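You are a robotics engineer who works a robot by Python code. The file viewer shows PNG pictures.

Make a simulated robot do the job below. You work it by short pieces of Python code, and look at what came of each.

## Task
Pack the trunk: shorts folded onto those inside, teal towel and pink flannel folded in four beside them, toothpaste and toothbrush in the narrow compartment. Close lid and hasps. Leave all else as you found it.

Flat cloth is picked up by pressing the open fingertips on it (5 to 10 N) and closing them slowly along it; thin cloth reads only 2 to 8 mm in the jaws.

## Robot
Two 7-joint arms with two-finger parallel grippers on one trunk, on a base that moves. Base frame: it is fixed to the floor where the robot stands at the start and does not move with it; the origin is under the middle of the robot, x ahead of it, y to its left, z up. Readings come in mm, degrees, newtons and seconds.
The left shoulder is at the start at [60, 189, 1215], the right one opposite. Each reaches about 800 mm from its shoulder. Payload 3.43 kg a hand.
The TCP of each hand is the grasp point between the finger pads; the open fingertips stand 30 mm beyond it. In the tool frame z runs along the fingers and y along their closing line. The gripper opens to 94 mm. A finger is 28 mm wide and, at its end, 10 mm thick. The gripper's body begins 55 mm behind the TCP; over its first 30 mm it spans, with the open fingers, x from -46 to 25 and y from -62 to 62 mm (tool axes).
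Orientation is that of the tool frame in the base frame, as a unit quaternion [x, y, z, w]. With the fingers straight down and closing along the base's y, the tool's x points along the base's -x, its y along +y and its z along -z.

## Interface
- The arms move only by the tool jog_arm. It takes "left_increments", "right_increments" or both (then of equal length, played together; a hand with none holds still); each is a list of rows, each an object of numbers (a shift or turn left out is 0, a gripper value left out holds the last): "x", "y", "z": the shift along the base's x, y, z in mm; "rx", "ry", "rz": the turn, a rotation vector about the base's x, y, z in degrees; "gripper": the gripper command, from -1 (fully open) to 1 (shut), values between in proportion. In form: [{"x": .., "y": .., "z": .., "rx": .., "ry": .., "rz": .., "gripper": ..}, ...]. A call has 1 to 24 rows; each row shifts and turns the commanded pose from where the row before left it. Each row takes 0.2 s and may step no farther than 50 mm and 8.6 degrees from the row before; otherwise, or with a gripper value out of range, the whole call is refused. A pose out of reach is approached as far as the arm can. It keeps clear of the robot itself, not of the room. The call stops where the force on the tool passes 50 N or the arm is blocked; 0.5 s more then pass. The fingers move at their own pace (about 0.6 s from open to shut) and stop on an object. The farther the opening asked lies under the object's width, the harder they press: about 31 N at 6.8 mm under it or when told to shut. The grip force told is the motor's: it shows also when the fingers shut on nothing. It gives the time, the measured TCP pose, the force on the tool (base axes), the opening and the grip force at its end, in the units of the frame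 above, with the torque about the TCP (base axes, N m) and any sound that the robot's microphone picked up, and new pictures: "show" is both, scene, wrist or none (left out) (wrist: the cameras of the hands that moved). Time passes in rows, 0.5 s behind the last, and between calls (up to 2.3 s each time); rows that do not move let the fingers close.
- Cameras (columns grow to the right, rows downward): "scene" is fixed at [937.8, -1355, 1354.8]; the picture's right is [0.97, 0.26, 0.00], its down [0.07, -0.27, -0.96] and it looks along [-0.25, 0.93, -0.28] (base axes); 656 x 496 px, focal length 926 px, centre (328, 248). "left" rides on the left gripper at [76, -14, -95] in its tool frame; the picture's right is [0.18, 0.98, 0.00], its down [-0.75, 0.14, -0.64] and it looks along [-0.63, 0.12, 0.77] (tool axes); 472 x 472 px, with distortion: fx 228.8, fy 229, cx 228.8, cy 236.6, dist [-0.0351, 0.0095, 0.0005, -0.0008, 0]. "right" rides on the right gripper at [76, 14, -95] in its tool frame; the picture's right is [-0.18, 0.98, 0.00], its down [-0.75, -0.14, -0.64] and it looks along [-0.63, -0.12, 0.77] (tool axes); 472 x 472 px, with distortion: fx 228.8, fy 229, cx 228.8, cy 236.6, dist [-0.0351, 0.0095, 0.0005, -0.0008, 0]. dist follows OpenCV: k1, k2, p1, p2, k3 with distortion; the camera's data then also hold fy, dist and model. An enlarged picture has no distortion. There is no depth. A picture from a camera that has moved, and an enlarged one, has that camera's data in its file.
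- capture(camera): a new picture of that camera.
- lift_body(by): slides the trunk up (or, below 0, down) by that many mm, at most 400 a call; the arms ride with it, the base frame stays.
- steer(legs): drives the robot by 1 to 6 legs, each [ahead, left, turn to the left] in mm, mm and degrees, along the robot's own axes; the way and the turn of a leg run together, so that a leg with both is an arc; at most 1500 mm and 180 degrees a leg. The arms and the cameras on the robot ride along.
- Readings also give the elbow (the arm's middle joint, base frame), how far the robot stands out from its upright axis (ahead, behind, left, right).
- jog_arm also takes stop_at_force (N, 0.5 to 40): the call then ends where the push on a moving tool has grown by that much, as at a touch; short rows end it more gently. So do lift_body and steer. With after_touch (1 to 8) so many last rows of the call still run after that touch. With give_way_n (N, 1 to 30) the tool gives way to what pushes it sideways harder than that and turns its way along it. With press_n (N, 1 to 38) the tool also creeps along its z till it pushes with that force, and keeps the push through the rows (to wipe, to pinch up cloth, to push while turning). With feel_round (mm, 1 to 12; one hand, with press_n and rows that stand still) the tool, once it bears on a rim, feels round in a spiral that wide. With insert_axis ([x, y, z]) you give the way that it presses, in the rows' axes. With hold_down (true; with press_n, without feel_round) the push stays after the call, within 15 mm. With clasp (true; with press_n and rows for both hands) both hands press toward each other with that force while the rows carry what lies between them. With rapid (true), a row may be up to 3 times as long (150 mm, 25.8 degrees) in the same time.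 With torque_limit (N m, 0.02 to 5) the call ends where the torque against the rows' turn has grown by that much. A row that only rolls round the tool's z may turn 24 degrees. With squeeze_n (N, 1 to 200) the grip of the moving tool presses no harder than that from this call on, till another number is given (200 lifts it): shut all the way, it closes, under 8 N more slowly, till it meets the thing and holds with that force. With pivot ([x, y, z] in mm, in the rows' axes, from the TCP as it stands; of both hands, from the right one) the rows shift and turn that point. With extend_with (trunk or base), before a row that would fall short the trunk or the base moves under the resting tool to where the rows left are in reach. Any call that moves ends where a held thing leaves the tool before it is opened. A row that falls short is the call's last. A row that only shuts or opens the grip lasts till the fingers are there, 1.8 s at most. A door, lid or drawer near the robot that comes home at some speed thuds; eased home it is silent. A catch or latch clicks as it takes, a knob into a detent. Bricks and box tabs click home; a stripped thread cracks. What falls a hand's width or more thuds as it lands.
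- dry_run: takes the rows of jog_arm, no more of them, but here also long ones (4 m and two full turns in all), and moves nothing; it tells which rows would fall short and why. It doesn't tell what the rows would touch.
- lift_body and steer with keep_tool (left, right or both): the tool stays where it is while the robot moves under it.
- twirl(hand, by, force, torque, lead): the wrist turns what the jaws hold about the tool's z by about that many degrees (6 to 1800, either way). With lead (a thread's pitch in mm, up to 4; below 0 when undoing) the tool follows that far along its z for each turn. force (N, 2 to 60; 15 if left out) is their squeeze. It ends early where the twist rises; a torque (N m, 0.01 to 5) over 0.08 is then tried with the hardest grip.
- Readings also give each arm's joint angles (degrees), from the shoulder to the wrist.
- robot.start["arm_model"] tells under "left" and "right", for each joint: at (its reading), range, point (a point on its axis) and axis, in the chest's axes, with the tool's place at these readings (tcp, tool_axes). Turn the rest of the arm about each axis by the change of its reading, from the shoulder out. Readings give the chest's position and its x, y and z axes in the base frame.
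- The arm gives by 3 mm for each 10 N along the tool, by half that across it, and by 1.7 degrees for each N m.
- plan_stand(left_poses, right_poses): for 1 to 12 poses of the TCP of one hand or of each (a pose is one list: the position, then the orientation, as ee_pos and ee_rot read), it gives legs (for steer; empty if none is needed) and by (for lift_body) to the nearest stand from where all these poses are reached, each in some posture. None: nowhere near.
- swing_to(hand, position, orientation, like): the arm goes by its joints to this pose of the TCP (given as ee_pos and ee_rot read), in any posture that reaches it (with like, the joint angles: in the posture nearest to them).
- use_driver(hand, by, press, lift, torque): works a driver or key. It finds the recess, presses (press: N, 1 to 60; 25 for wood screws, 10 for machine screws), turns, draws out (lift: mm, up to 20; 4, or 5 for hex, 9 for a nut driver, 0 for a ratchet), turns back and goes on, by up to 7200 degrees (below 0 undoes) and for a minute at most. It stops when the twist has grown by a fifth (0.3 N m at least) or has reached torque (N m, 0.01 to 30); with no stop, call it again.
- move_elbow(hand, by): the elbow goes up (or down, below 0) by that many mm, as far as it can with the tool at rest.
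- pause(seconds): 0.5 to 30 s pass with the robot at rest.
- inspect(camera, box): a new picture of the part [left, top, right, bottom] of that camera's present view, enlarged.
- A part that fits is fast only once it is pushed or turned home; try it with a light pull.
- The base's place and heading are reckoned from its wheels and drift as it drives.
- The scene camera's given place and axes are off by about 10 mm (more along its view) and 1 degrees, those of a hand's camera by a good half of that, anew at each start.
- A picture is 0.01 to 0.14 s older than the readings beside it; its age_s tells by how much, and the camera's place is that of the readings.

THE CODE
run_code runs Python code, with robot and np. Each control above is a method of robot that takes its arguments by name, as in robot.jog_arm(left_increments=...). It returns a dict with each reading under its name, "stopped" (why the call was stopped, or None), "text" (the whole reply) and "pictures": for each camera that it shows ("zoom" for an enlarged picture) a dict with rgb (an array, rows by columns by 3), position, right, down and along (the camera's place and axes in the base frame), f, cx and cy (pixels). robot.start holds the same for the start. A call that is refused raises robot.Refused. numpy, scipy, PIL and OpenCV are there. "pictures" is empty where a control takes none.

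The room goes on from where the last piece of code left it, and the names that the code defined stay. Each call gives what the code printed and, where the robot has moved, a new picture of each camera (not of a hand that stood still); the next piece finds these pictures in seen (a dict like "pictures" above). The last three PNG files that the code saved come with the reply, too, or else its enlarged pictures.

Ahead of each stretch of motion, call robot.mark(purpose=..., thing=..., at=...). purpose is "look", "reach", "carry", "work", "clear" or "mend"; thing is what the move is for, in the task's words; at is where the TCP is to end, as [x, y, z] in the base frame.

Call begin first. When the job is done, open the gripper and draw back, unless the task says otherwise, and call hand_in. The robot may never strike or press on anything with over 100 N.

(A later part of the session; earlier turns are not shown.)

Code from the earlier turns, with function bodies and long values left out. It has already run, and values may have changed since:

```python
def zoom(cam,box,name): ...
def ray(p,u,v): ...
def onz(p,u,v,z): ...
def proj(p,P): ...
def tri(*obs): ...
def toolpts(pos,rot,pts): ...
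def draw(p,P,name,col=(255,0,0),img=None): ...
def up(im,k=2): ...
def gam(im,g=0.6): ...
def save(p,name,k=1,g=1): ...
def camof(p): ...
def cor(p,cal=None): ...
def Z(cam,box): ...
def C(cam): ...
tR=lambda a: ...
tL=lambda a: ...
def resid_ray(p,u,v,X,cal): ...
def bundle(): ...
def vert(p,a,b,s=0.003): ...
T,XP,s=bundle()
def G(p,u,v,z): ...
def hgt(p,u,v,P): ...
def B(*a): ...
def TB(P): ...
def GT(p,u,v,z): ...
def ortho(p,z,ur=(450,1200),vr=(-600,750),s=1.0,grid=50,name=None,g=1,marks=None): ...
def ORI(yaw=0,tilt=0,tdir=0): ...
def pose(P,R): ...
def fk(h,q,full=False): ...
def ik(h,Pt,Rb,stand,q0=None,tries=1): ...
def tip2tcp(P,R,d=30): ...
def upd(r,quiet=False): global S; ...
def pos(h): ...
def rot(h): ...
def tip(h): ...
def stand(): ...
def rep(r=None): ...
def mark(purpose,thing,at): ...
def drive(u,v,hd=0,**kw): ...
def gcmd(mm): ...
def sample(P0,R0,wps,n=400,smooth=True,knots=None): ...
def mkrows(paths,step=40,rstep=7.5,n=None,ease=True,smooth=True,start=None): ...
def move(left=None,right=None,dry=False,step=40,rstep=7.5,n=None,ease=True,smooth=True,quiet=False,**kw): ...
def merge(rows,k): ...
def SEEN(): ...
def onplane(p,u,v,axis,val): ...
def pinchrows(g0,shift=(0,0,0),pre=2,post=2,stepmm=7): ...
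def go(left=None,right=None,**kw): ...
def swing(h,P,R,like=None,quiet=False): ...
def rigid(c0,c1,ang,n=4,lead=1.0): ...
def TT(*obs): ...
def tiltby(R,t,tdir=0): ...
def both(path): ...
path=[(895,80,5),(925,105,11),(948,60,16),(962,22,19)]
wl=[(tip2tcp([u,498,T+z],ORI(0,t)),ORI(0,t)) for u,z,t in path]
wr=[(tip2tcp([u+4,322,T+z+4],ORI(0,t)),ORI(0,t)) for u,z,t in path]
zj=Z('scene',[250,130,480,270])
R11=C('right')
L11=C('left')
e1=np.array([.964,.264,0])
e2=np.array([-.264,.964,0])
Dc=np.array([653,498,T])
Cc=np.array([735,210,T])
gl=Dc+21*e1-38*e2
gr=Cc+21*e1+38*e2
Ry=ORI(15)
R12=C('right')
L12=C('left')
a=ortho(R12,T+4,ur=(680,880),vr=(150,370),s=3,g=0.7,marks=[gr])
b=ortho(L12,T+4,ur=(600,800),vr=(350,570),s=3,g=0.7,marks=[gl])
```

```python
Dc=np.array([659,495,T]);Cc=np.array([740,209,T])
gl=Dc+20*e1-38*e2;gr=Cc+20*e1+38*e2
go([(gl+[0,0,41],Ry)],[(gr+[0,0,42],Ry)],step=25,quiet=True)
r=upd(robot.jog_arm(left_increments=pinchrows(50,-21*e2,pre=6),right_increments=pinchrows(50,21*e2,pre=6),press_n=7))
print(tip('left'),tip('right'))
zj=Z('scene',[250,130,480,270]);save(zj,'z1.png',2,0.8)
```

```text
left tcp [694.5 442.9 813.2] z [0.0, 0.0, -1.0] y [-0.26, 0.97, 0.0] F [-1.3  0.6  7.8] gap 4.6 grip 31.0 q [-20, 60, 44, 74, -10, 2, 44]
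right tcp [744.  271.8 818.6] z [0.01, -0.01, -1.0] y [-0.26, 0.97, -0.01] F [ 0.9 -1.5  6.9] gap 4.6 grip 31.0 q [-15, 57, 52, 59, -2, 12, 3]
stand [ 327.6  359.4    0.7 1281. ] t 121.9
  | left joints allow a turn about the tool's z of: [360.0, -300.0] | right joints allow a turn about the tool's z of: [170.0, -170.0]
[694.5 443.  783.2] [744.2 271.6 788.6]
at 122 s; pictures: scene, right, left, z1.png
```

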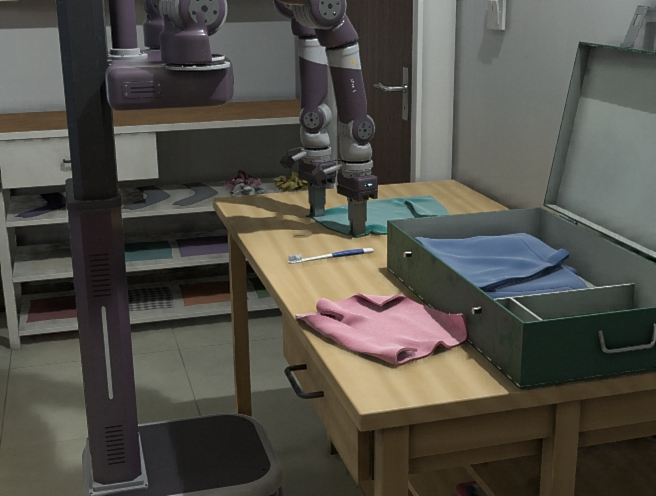

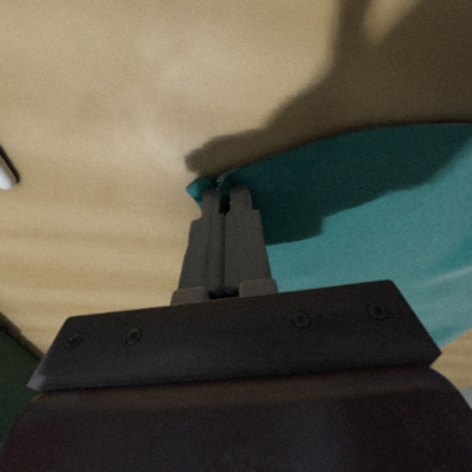

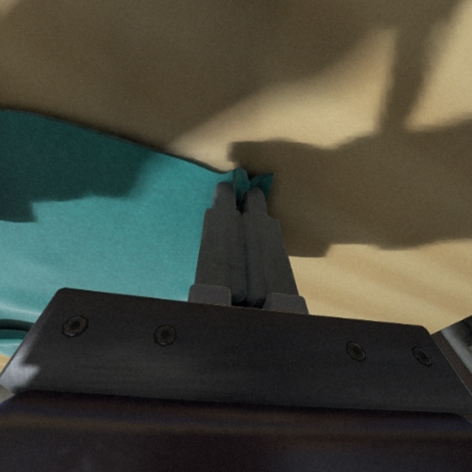

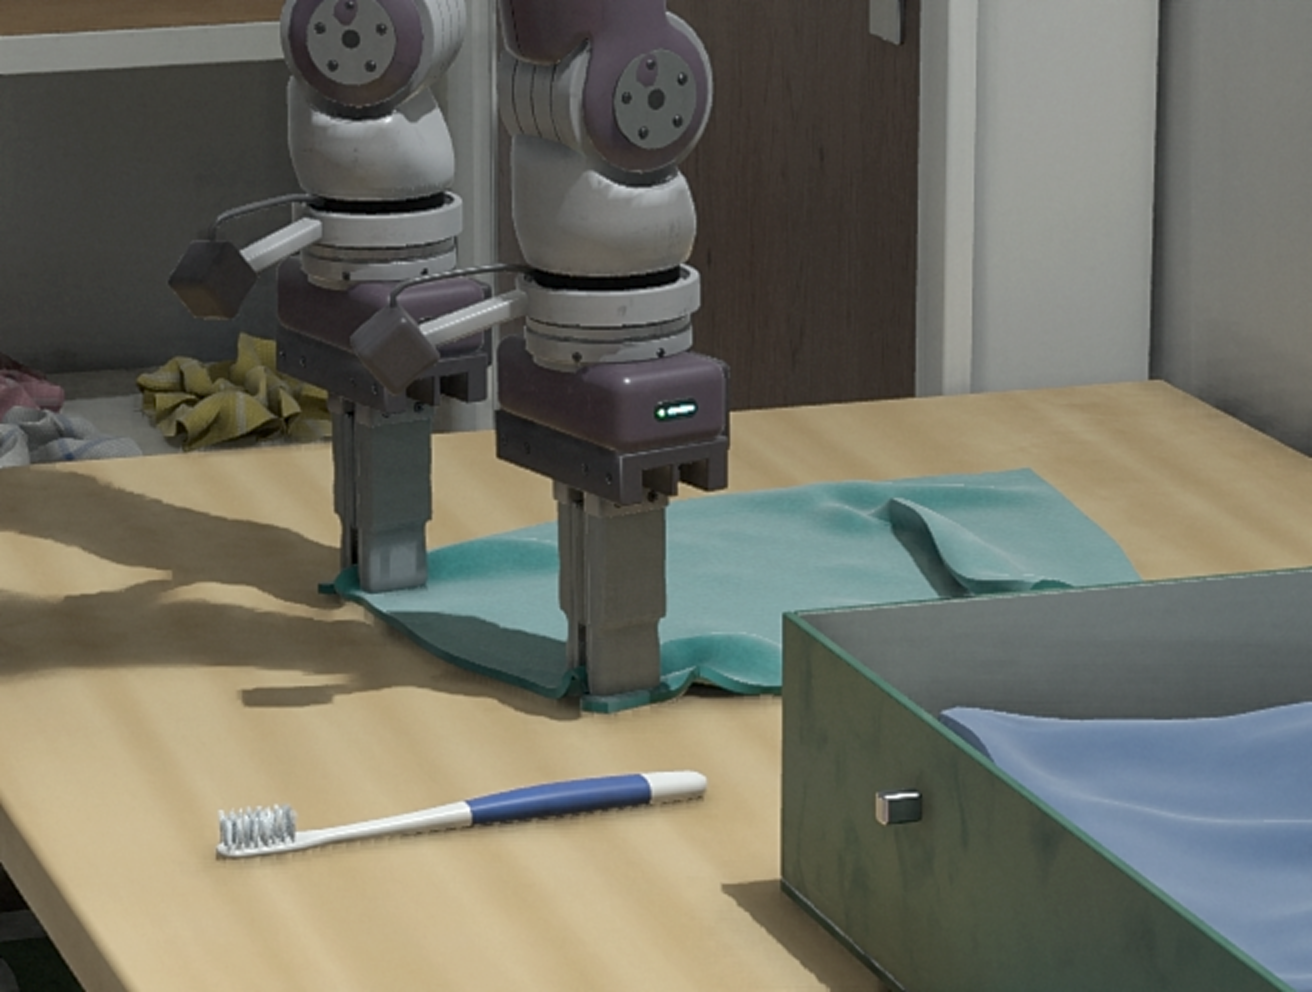

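```python
mark('work','teal towel',[640,470,T+405])
upd(robot.lift_body(by=120),True)
c0=(pos('left')+pos('right'))/2
d=tip('left')-tip('right');ang=90-np.degrees(np.arctan2(d[1],d[0]));print(c0,ang,np.linalg.norm(d))
w=rigid(c0,[640,380,T+408],ang,n=3,lead=1.0)
go(w['left'],w['right'],step=35)
zj=Z('scene',[200,0,450,280]);save(zj,'z1.png',2,0.8)
```

```text
[719.5 357.2 932.7] -16.01014901299864 178.37069884633303
left tcp [ 639.7  470.2 1185. ] z [0.0, -0.0, -1.0] y [0.02, 1.0, -0.0] F [ 0.1 -0.2 -0.8] gap 4.6 grip 30.5 q [-19, 35, -5, 144, 1, 6, 15]
right tcp [ 639.8  291.1 1190.6] z [0.0, 0.0, -1.0] y [0.02, 1.0, 0.0] F [ 0.2  0.2 -0.5] gap 4.6 grip 31.2 q [-25, -3, 55, 106, 0, 21, 27]
stand [ 327.6  359.4    0.7 1406.6] t 126.6
  | left joints allow a turn about the tool's z of: [190.0, -150.0] | right joints allow a turn about the tool's z of: [140.0, -200.0]
at 127 s; pictures: scene, right, left, z1.png
```

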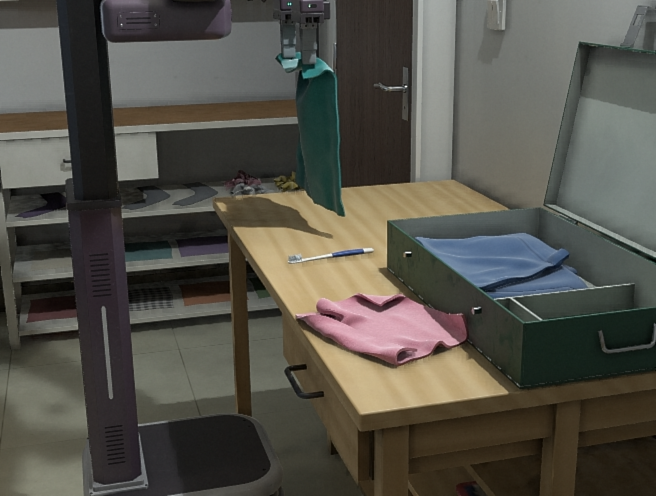

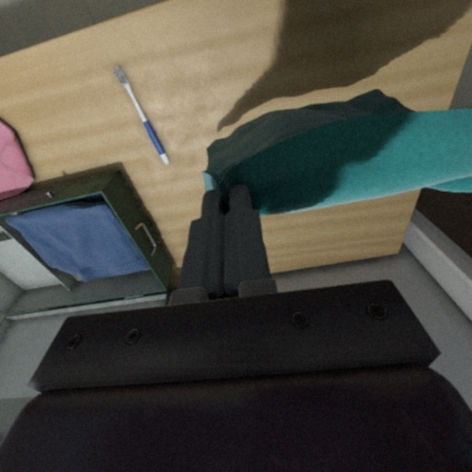

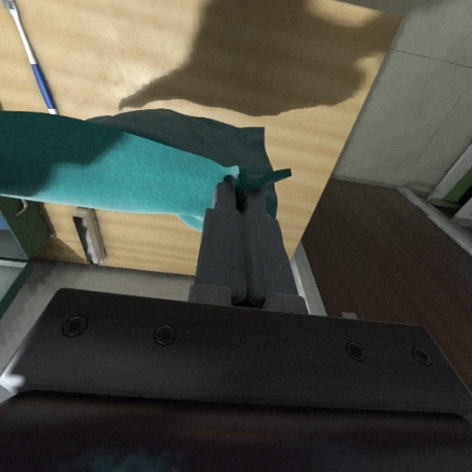

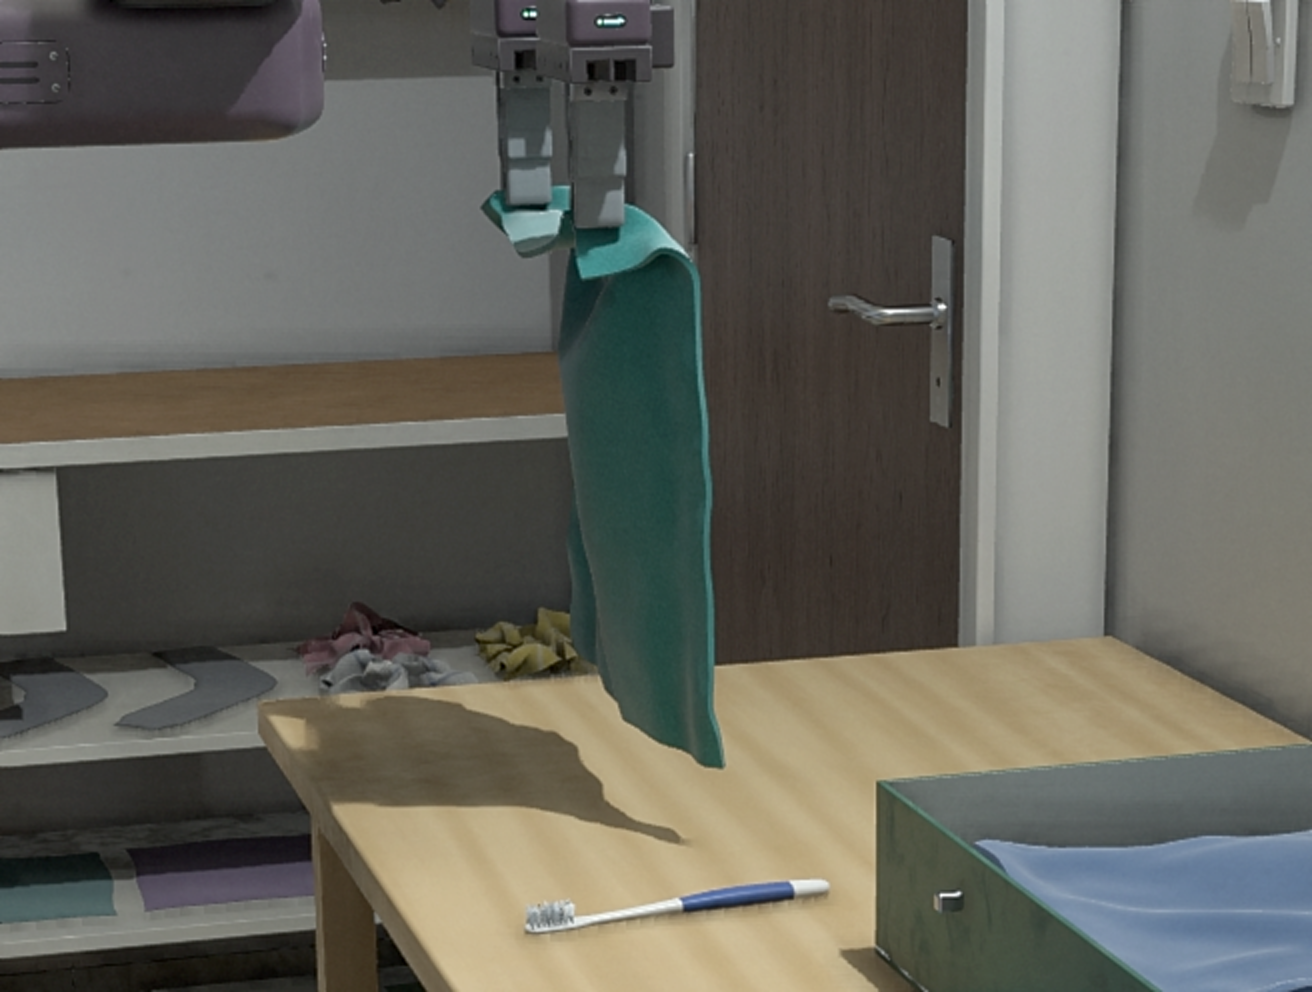

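```python
zj=Z('scene',[200,0,450,280]);save(zj,'z1.png',2,0.8)
R13=C('right');L13=C('left');save(np.hstack([L13['rgb'],R13['rgb']]),'z2.png',2,0.7)
print(onplane(zj,722/2,767/2,1,232)-[0,0,T],onplane(zj,572/2,645/2,1,530)-[0,0,T],onplane(zj,600/2,227/2,1,277)-[0,0,T])
print(TT((L13,265,127),(R13,379,89)))
```

```text
[715.7 232.   53.3] [695.9 530.   66.3] [656.6 277.  377.9]
(array([659., 527.,  92.]), [1.9, 1.9])
at 129 s; pictures: z1.png, z2.png
```

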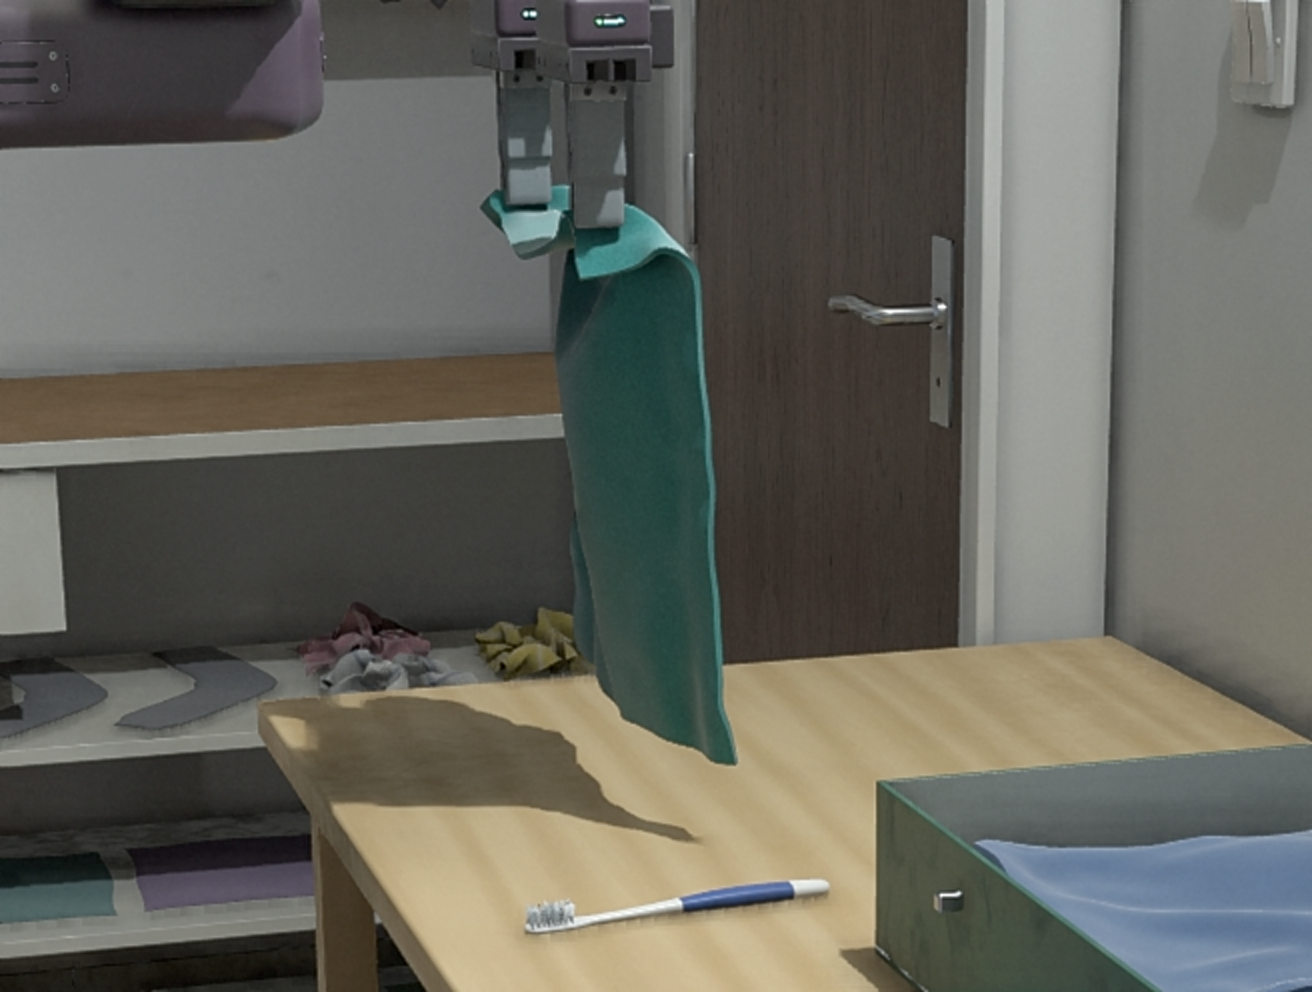

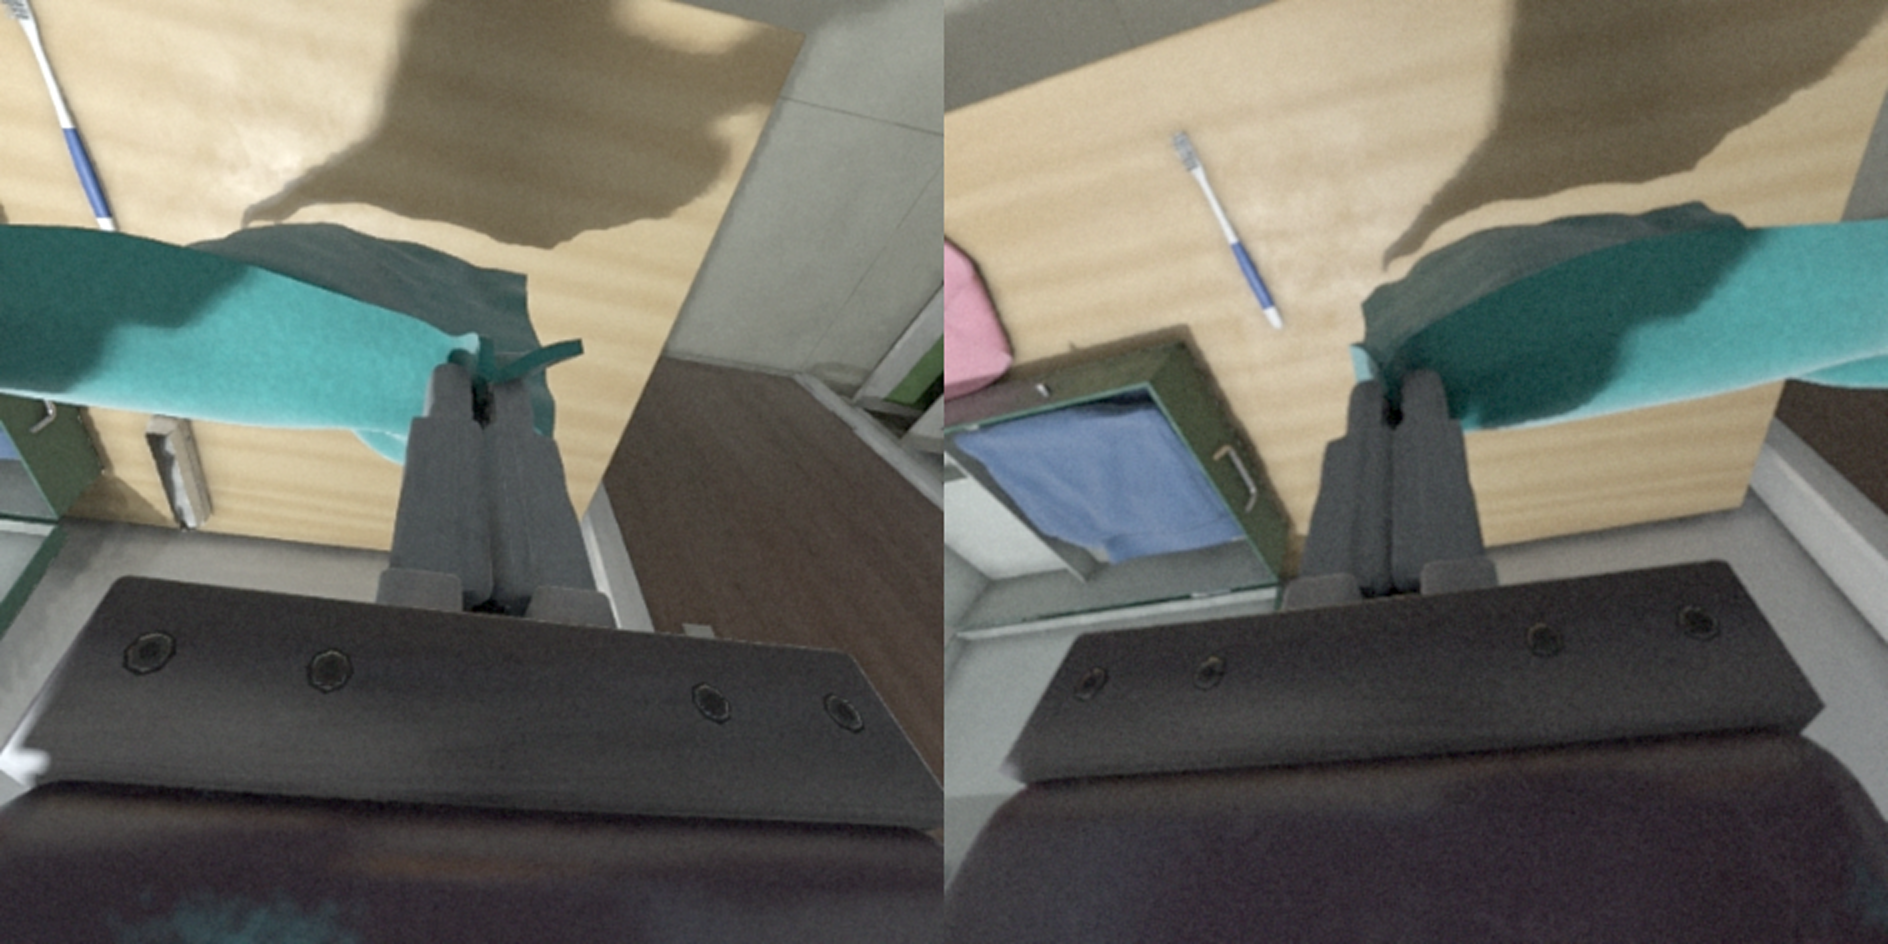

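```python
Ry=ORI(0)
path=[(635,338),(680,308),(780,222),(865,142),(850,112),(800,72)]
wl=[([u,470,T+30+z],Ry) for u,z in path];wr=[([u,291,T+30+z+5],Ry) for u,z in path]
go(wl[:4],wr[:4],step=30,quiet=True)
zj=Z('scene',[250,90,480,270]);save(zj,'z1.png',2,0.8)
R14=C('right');L14=C('left')
```

```text
at 133 s; pictures: scene, right, left, z1.png
```

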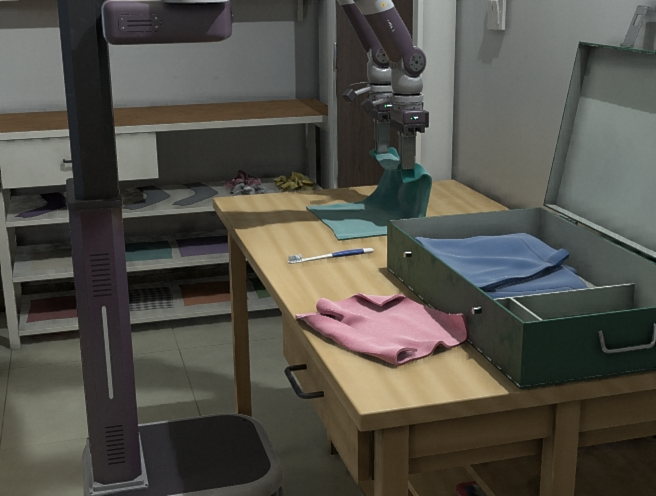

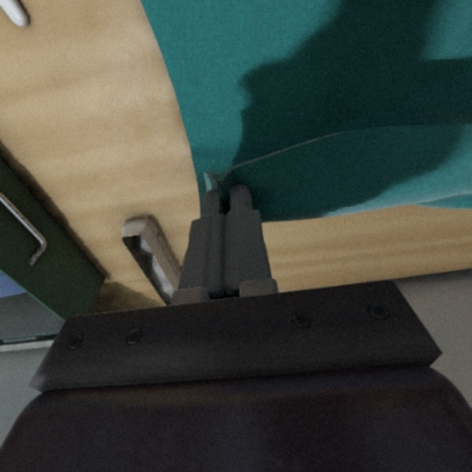

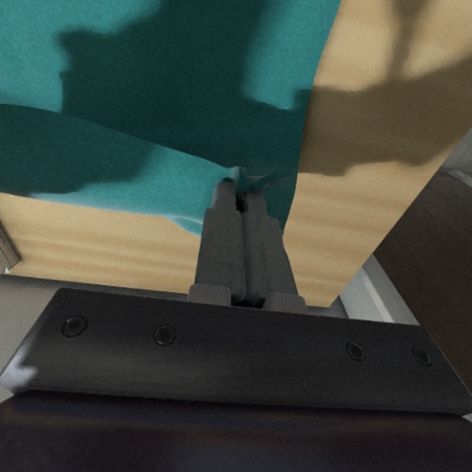

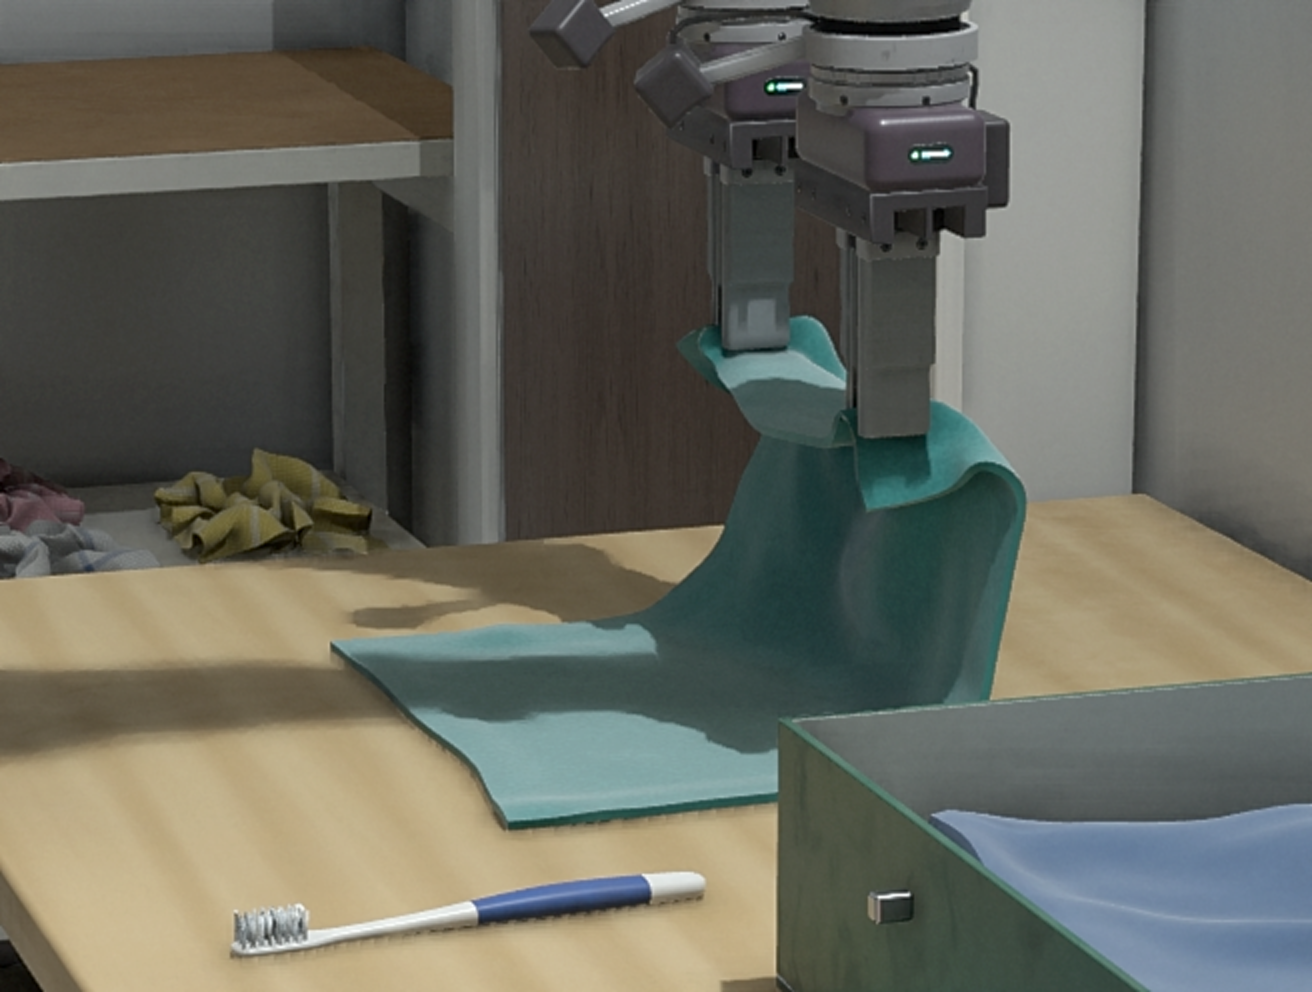

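```python
print(GT(zj,332/2,643/2,T+4),GT(zj,507/2,820/2,T+4))
path=[(835,118),(785,85),(740,58)]
go([([u,470,T+30+z],Ry) for u,z in path],[([u,291,T+30+z+5],Ry) for u,z in path],step=28)
zj=Z('scene',[250,110,480,280]);save(zj,'z1.png',2,0.8)
R14=C('right');L14=C('left')
a=ortho(R14,T+4,ur=(620,820),vr=(180,400),s=3,g=0.7)
b=ortho(L14,T+4,ur=(620,820),vr=(360,580),s=3,g=0.7)
save(np.hstack([b,a]),'z2.png')
```

```text
[706.1 525.9 783.2] [702.5 232.1 783.2]
left tcp [739.8 470.6 867.1] z [0.0, 0.0, -1.0] y [-0.0, 1.0, 0.0] F [-0.3  0.1  0.1] gap 4.6 grip 31.1 q [-14, 94, 1, 82, -6, 2, 19]
right tcp [739.4 291.2 872.3] z [0.0, -0.0, -1.0] y [0.0, 1.0, -0.0] F [ 0.4  0.6 -0.2] gap 4.6 grip 30.9 q [-18, 75, 45, 49, -1, 12, 20]
stand [ 327.6  359.4    0.7 1402.1] t 134.7
  | left joints allow a turn about the tool's z of: [190.0, -170.0] | right joints allow a turn about the tool's z of: [150.0, -190.0]
at 135 s; pictures: scene, right, left, z1.png, z2.png
```

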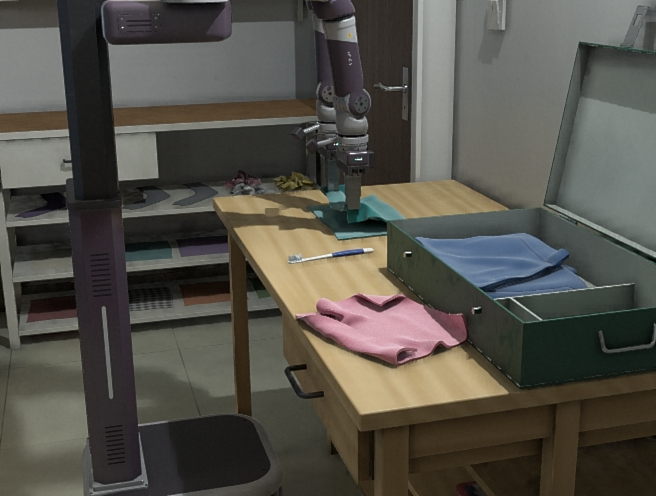

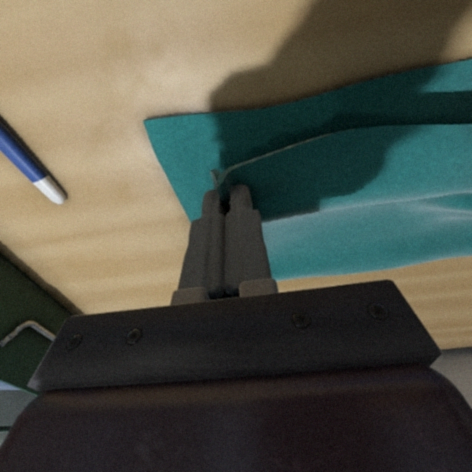

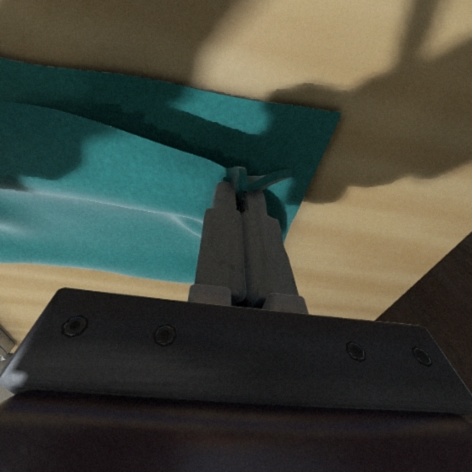

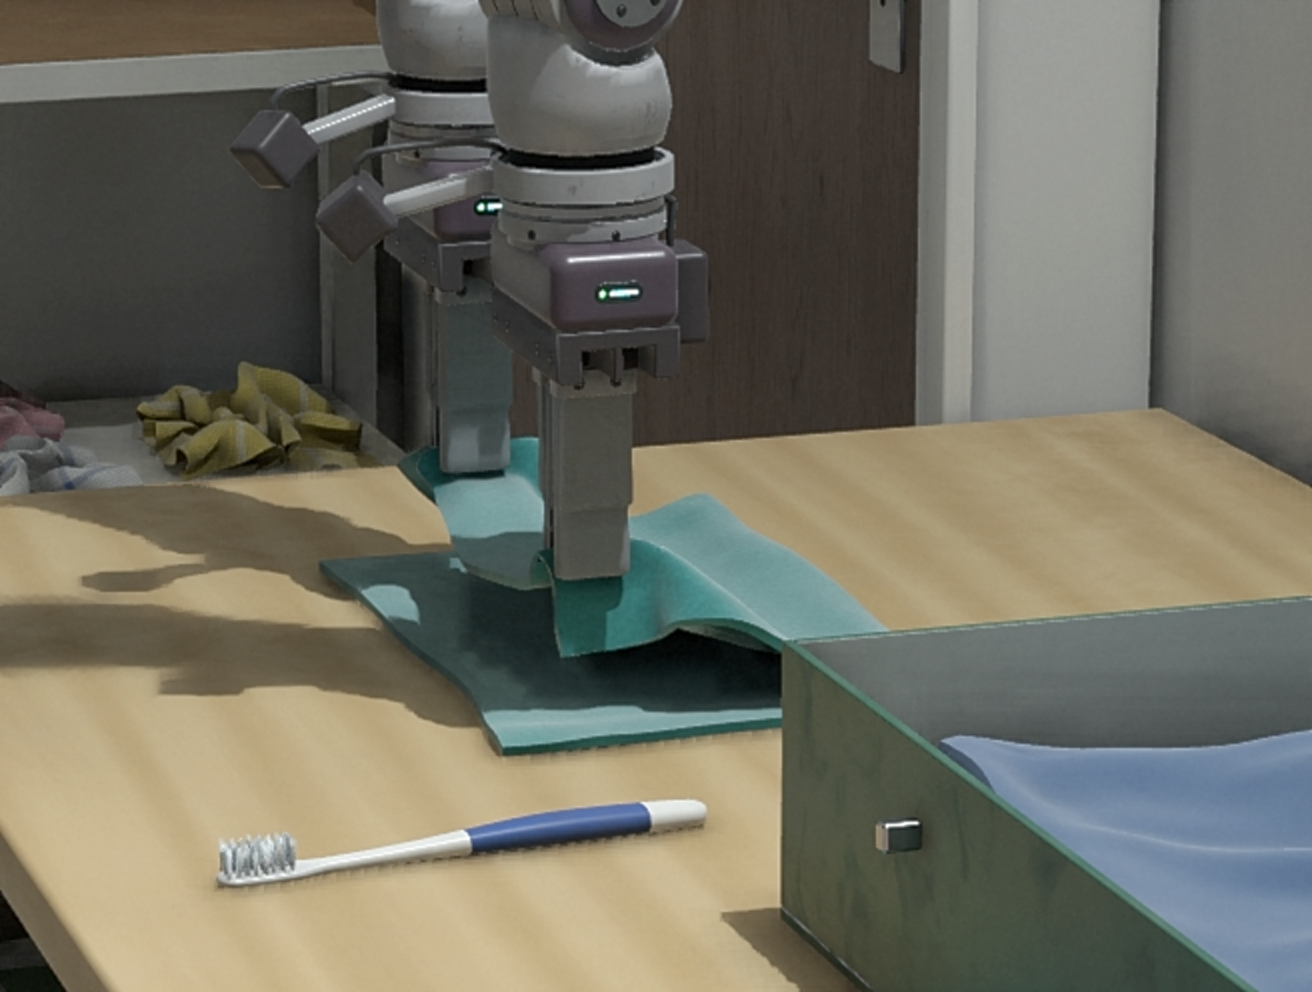

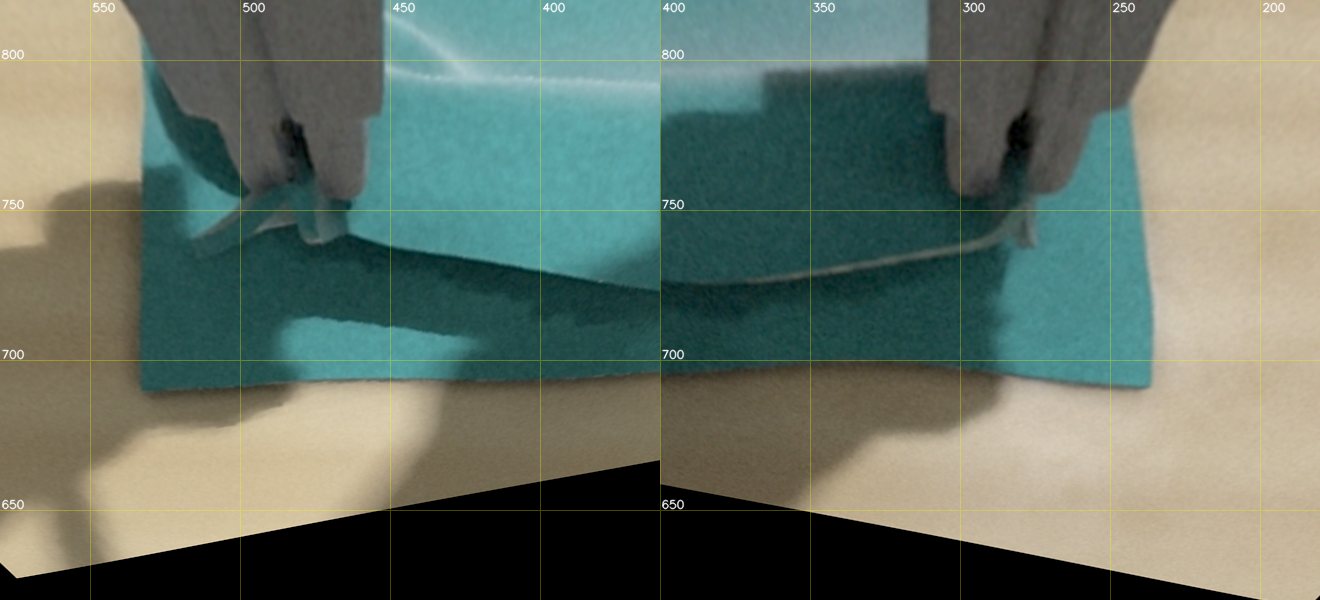

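```python
path=[(726,-16,42),(717,-6,28),(712,5,14)]
go([([u,470+dv_,T+30+z],Ry) for u,dv_,z in path],[([u,291+dv_,T+30+z+5],Ry) for u,dv_,z in path],step=14)
zj=Z('scene',[280,150,440,270]);save(zj,'z1.png',2,0.8)
```

```text
left tcp [712.  475.1 823.2] z [-0.0, -0.0, -1.0] y [0.01, 1.0, -0.0] F [-0.6 -0.1  1.4] gap 4.6 grip 31.4 q [-14, 102, 2, 78, -2, -1, 15]
right tcp [712.4 295.7 828.4] z [0.0, -0.0, -1.0] y [0.0, 1.0, -0.0] F [0.3 0.5 0.4] gap 4.6 grip 31.4 q [-20, 84, 43, 44, -1, 9, 23]
stand [ 327.6  359.4    0.7 1402.1] t 136.8
  | left joints allow a turn about the tool's z of: [340.0, -320.0] | right joints allow a turn about the tool's z of: [150.0, -190.0]
at 137 s; pictures: scene, right, left, z1.png
```

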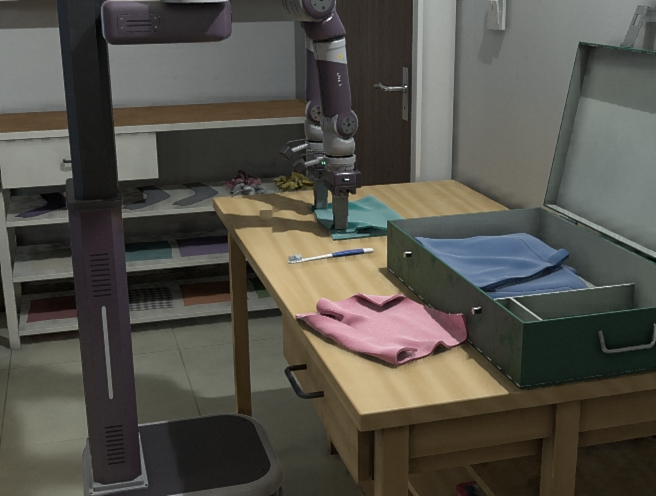

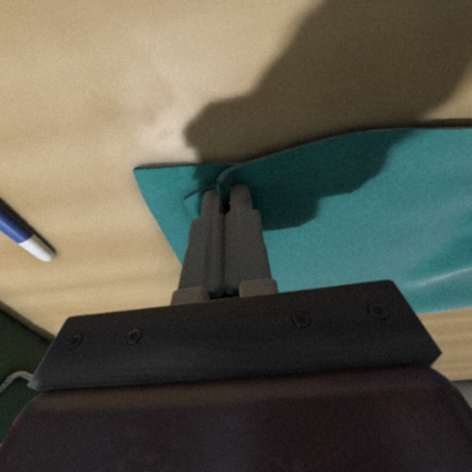

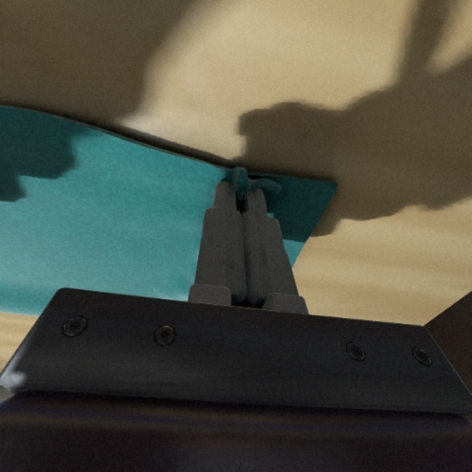

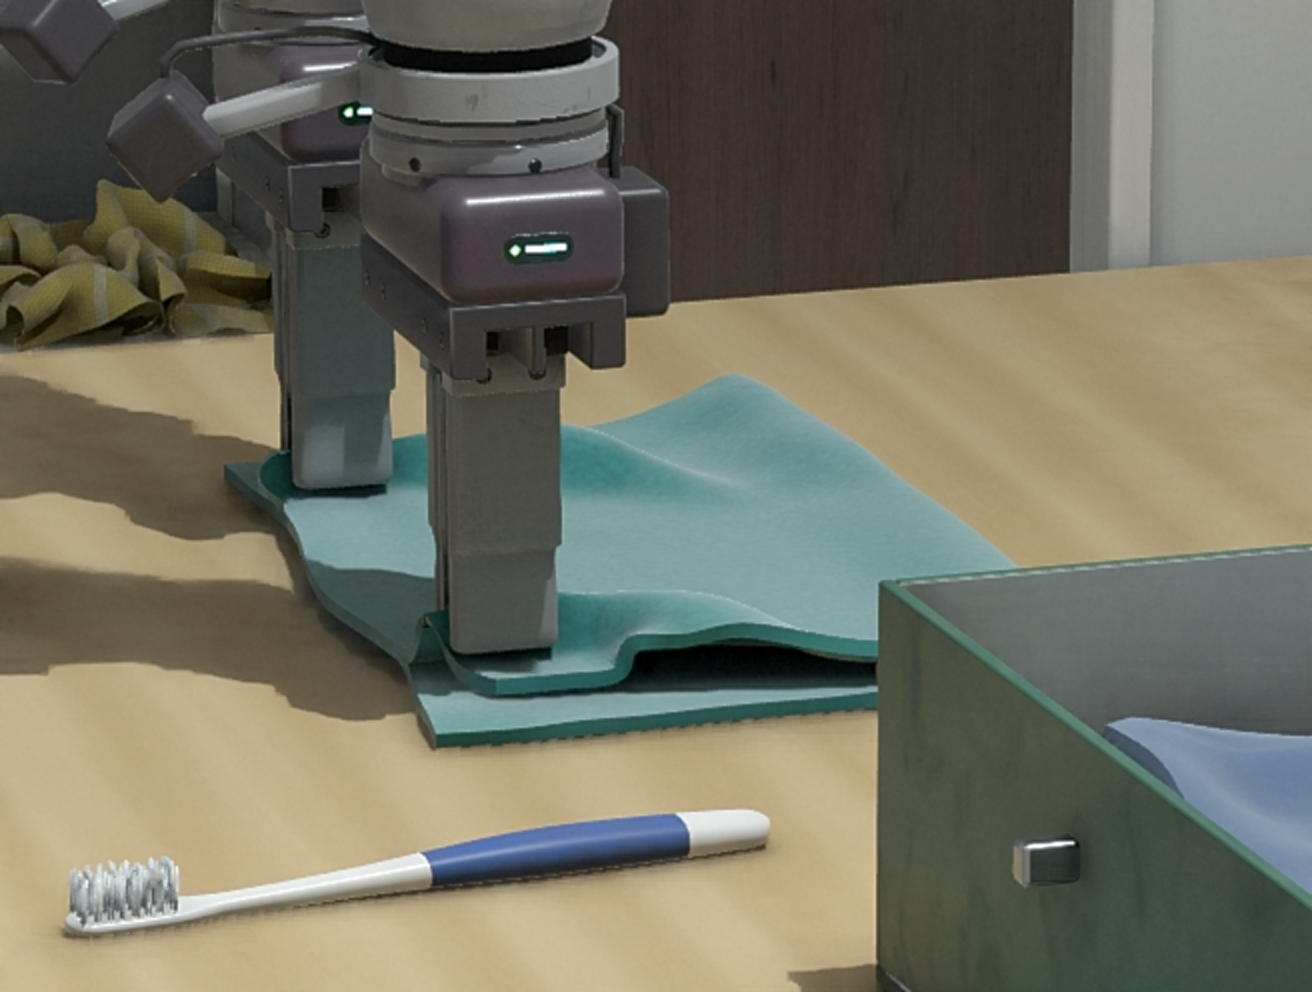

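```python
mark('clear','teal towel',[740,375,T+230])
go([(pos('left')+[1,22,0],None,50)],[(pos('right')+[1,-22,0],None,50)],n=4,quiet=True)
go([(pos('left')+[0,3,60],None),([700,590,T+250],Ry,60)],[(pos('right')+[0,0,60],None),([740,365,T+230],Ry,92)])
zj=Z('scene',[280,150,440,270]);save(zj,'z1.png',2,0.8)
R15=C('right');L15=C('left')
a=ortho(R15,T+9,ur=(620,940),vr=(180,580),s=2,g=0.7)
b=ortho(L15,T+9,ur=(620,940),vr=(250,580),s=2,g=0.7)
save(np.hstack([b,a]),'z2.png')
```

```text
left tcp [ 699.9  589.5 1028.5] z [-0.0, 0.0, -1.0] y [-0.01, 1.0, 0.0] F [-0.3  0.4 -0.2] gap 60.1 grip 0.1 q [6, 60, 9, 115, 2, -4, -8]
right tcp [ 739.6  365.9 1009.1] z [-0.0, 0.0, -1.0] y [0.0, 1.0, 0.0] F [0.1 0.4 0.1] gap 91.4 grip 0.1 q [-28, 48, 46, 66, 0, 19, 29]
stand [ 327.6  359.4    0.7 1401.8] t 140.6
  | left joints allow a turn about the tool's z of: [160.0, -340.0] | right joints allow a turn about the tool's z of: [140.0, -200.0]
at 141 s; pictures: scene, right, left, z1.png, z2.png
```

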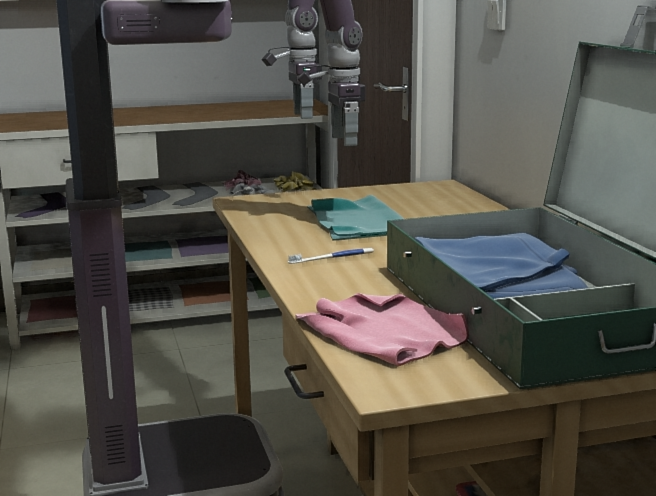

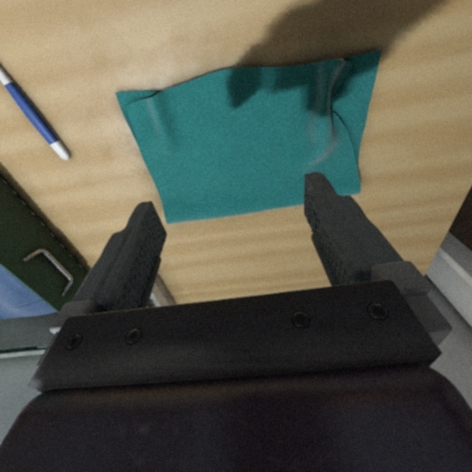

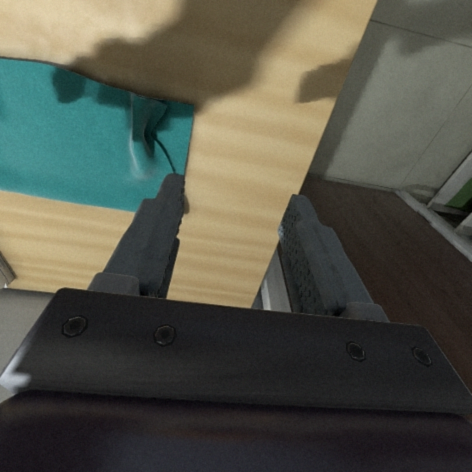

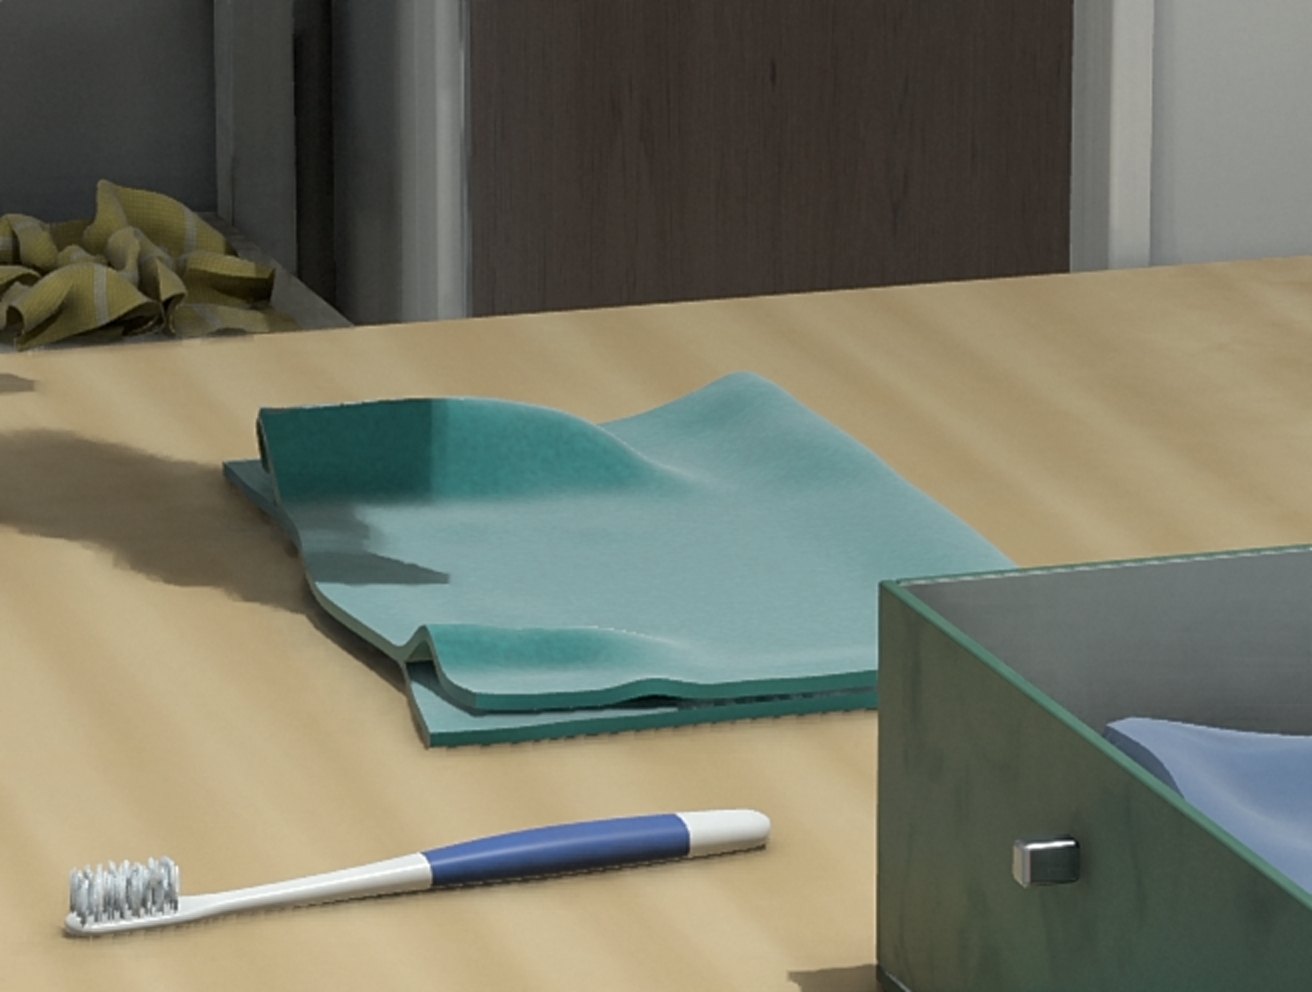

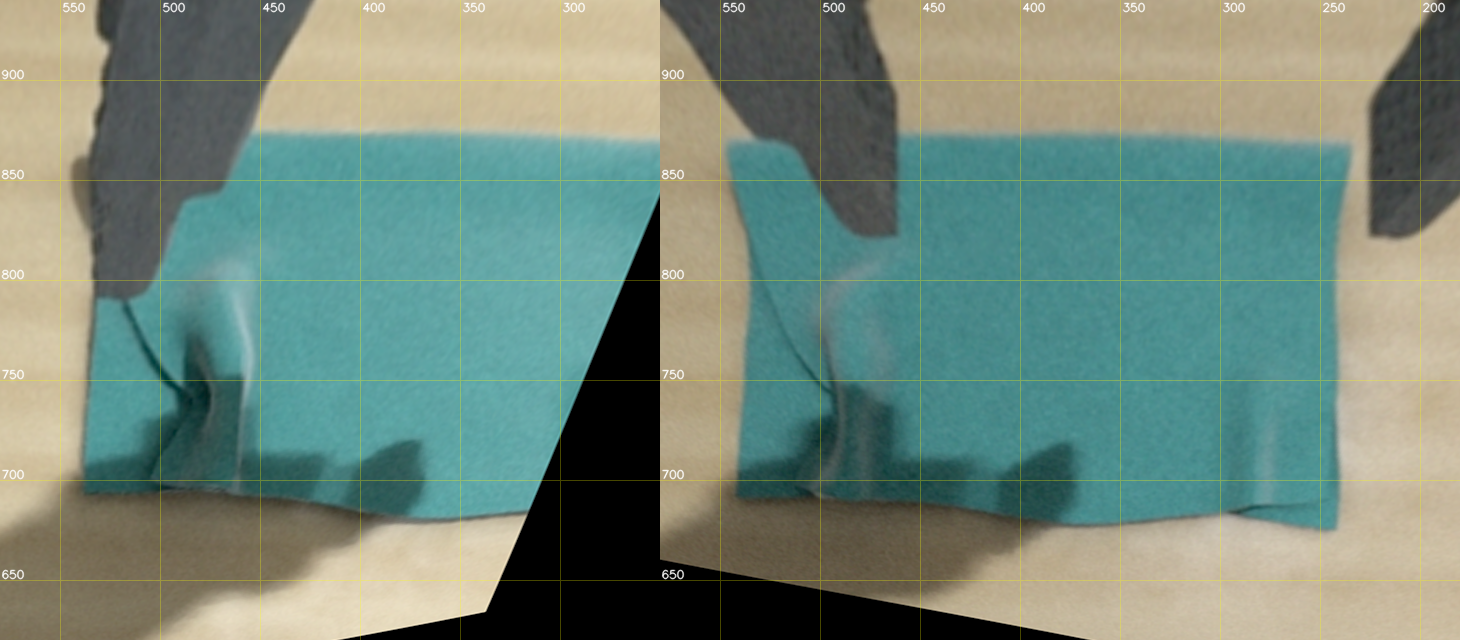

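```python
mark('reach','teal towel',[782,390,T+42])
go(None,[([778,388,T+120],Ry),([782,390,T+50],Ry)],quiet=True)
r=upd(robot.jog_arm(right_increments=pinchrows(92,pre=6,stepmm=8),press_n=9))
print(tip('right'))
zj=Z('scene',[280,150,440,270]);save(zj,'z1.png',2,0.8)
```

```text
left tcp [ 699.   589.4 1028.8] z [-0.0, 0.0, -1.0] y [-0.01, 1.0, 0.0] F [-0.2  0.3 -0.2] gap 60.1 grip 0.2 q [6, 60, 9, 115, 2, -4, -8]
right tcp [782.3 389.4 823. ] z [0.0, 0.0, -1.0] y [0.0, 1.0, 0.0] F [0.8 0.2 4.7] gap 91.4 grip 0.1 q [-28, 109, 14, 23, 0, 33, 29]
stand [ 327.6  359.4    0.7 1402.3] t 143.1
  | right hand out of reach, approached as far as the arm can: row 3 (row 3: the arm would meet the robot's body; short by 0.0 mm and 0.0 degrees) | right joints allow a turn about the tool's z of: [140.0, -200.0]
[782.3 389.5 793. ]
at 143 s; pictures: scene, right, z1.png
```

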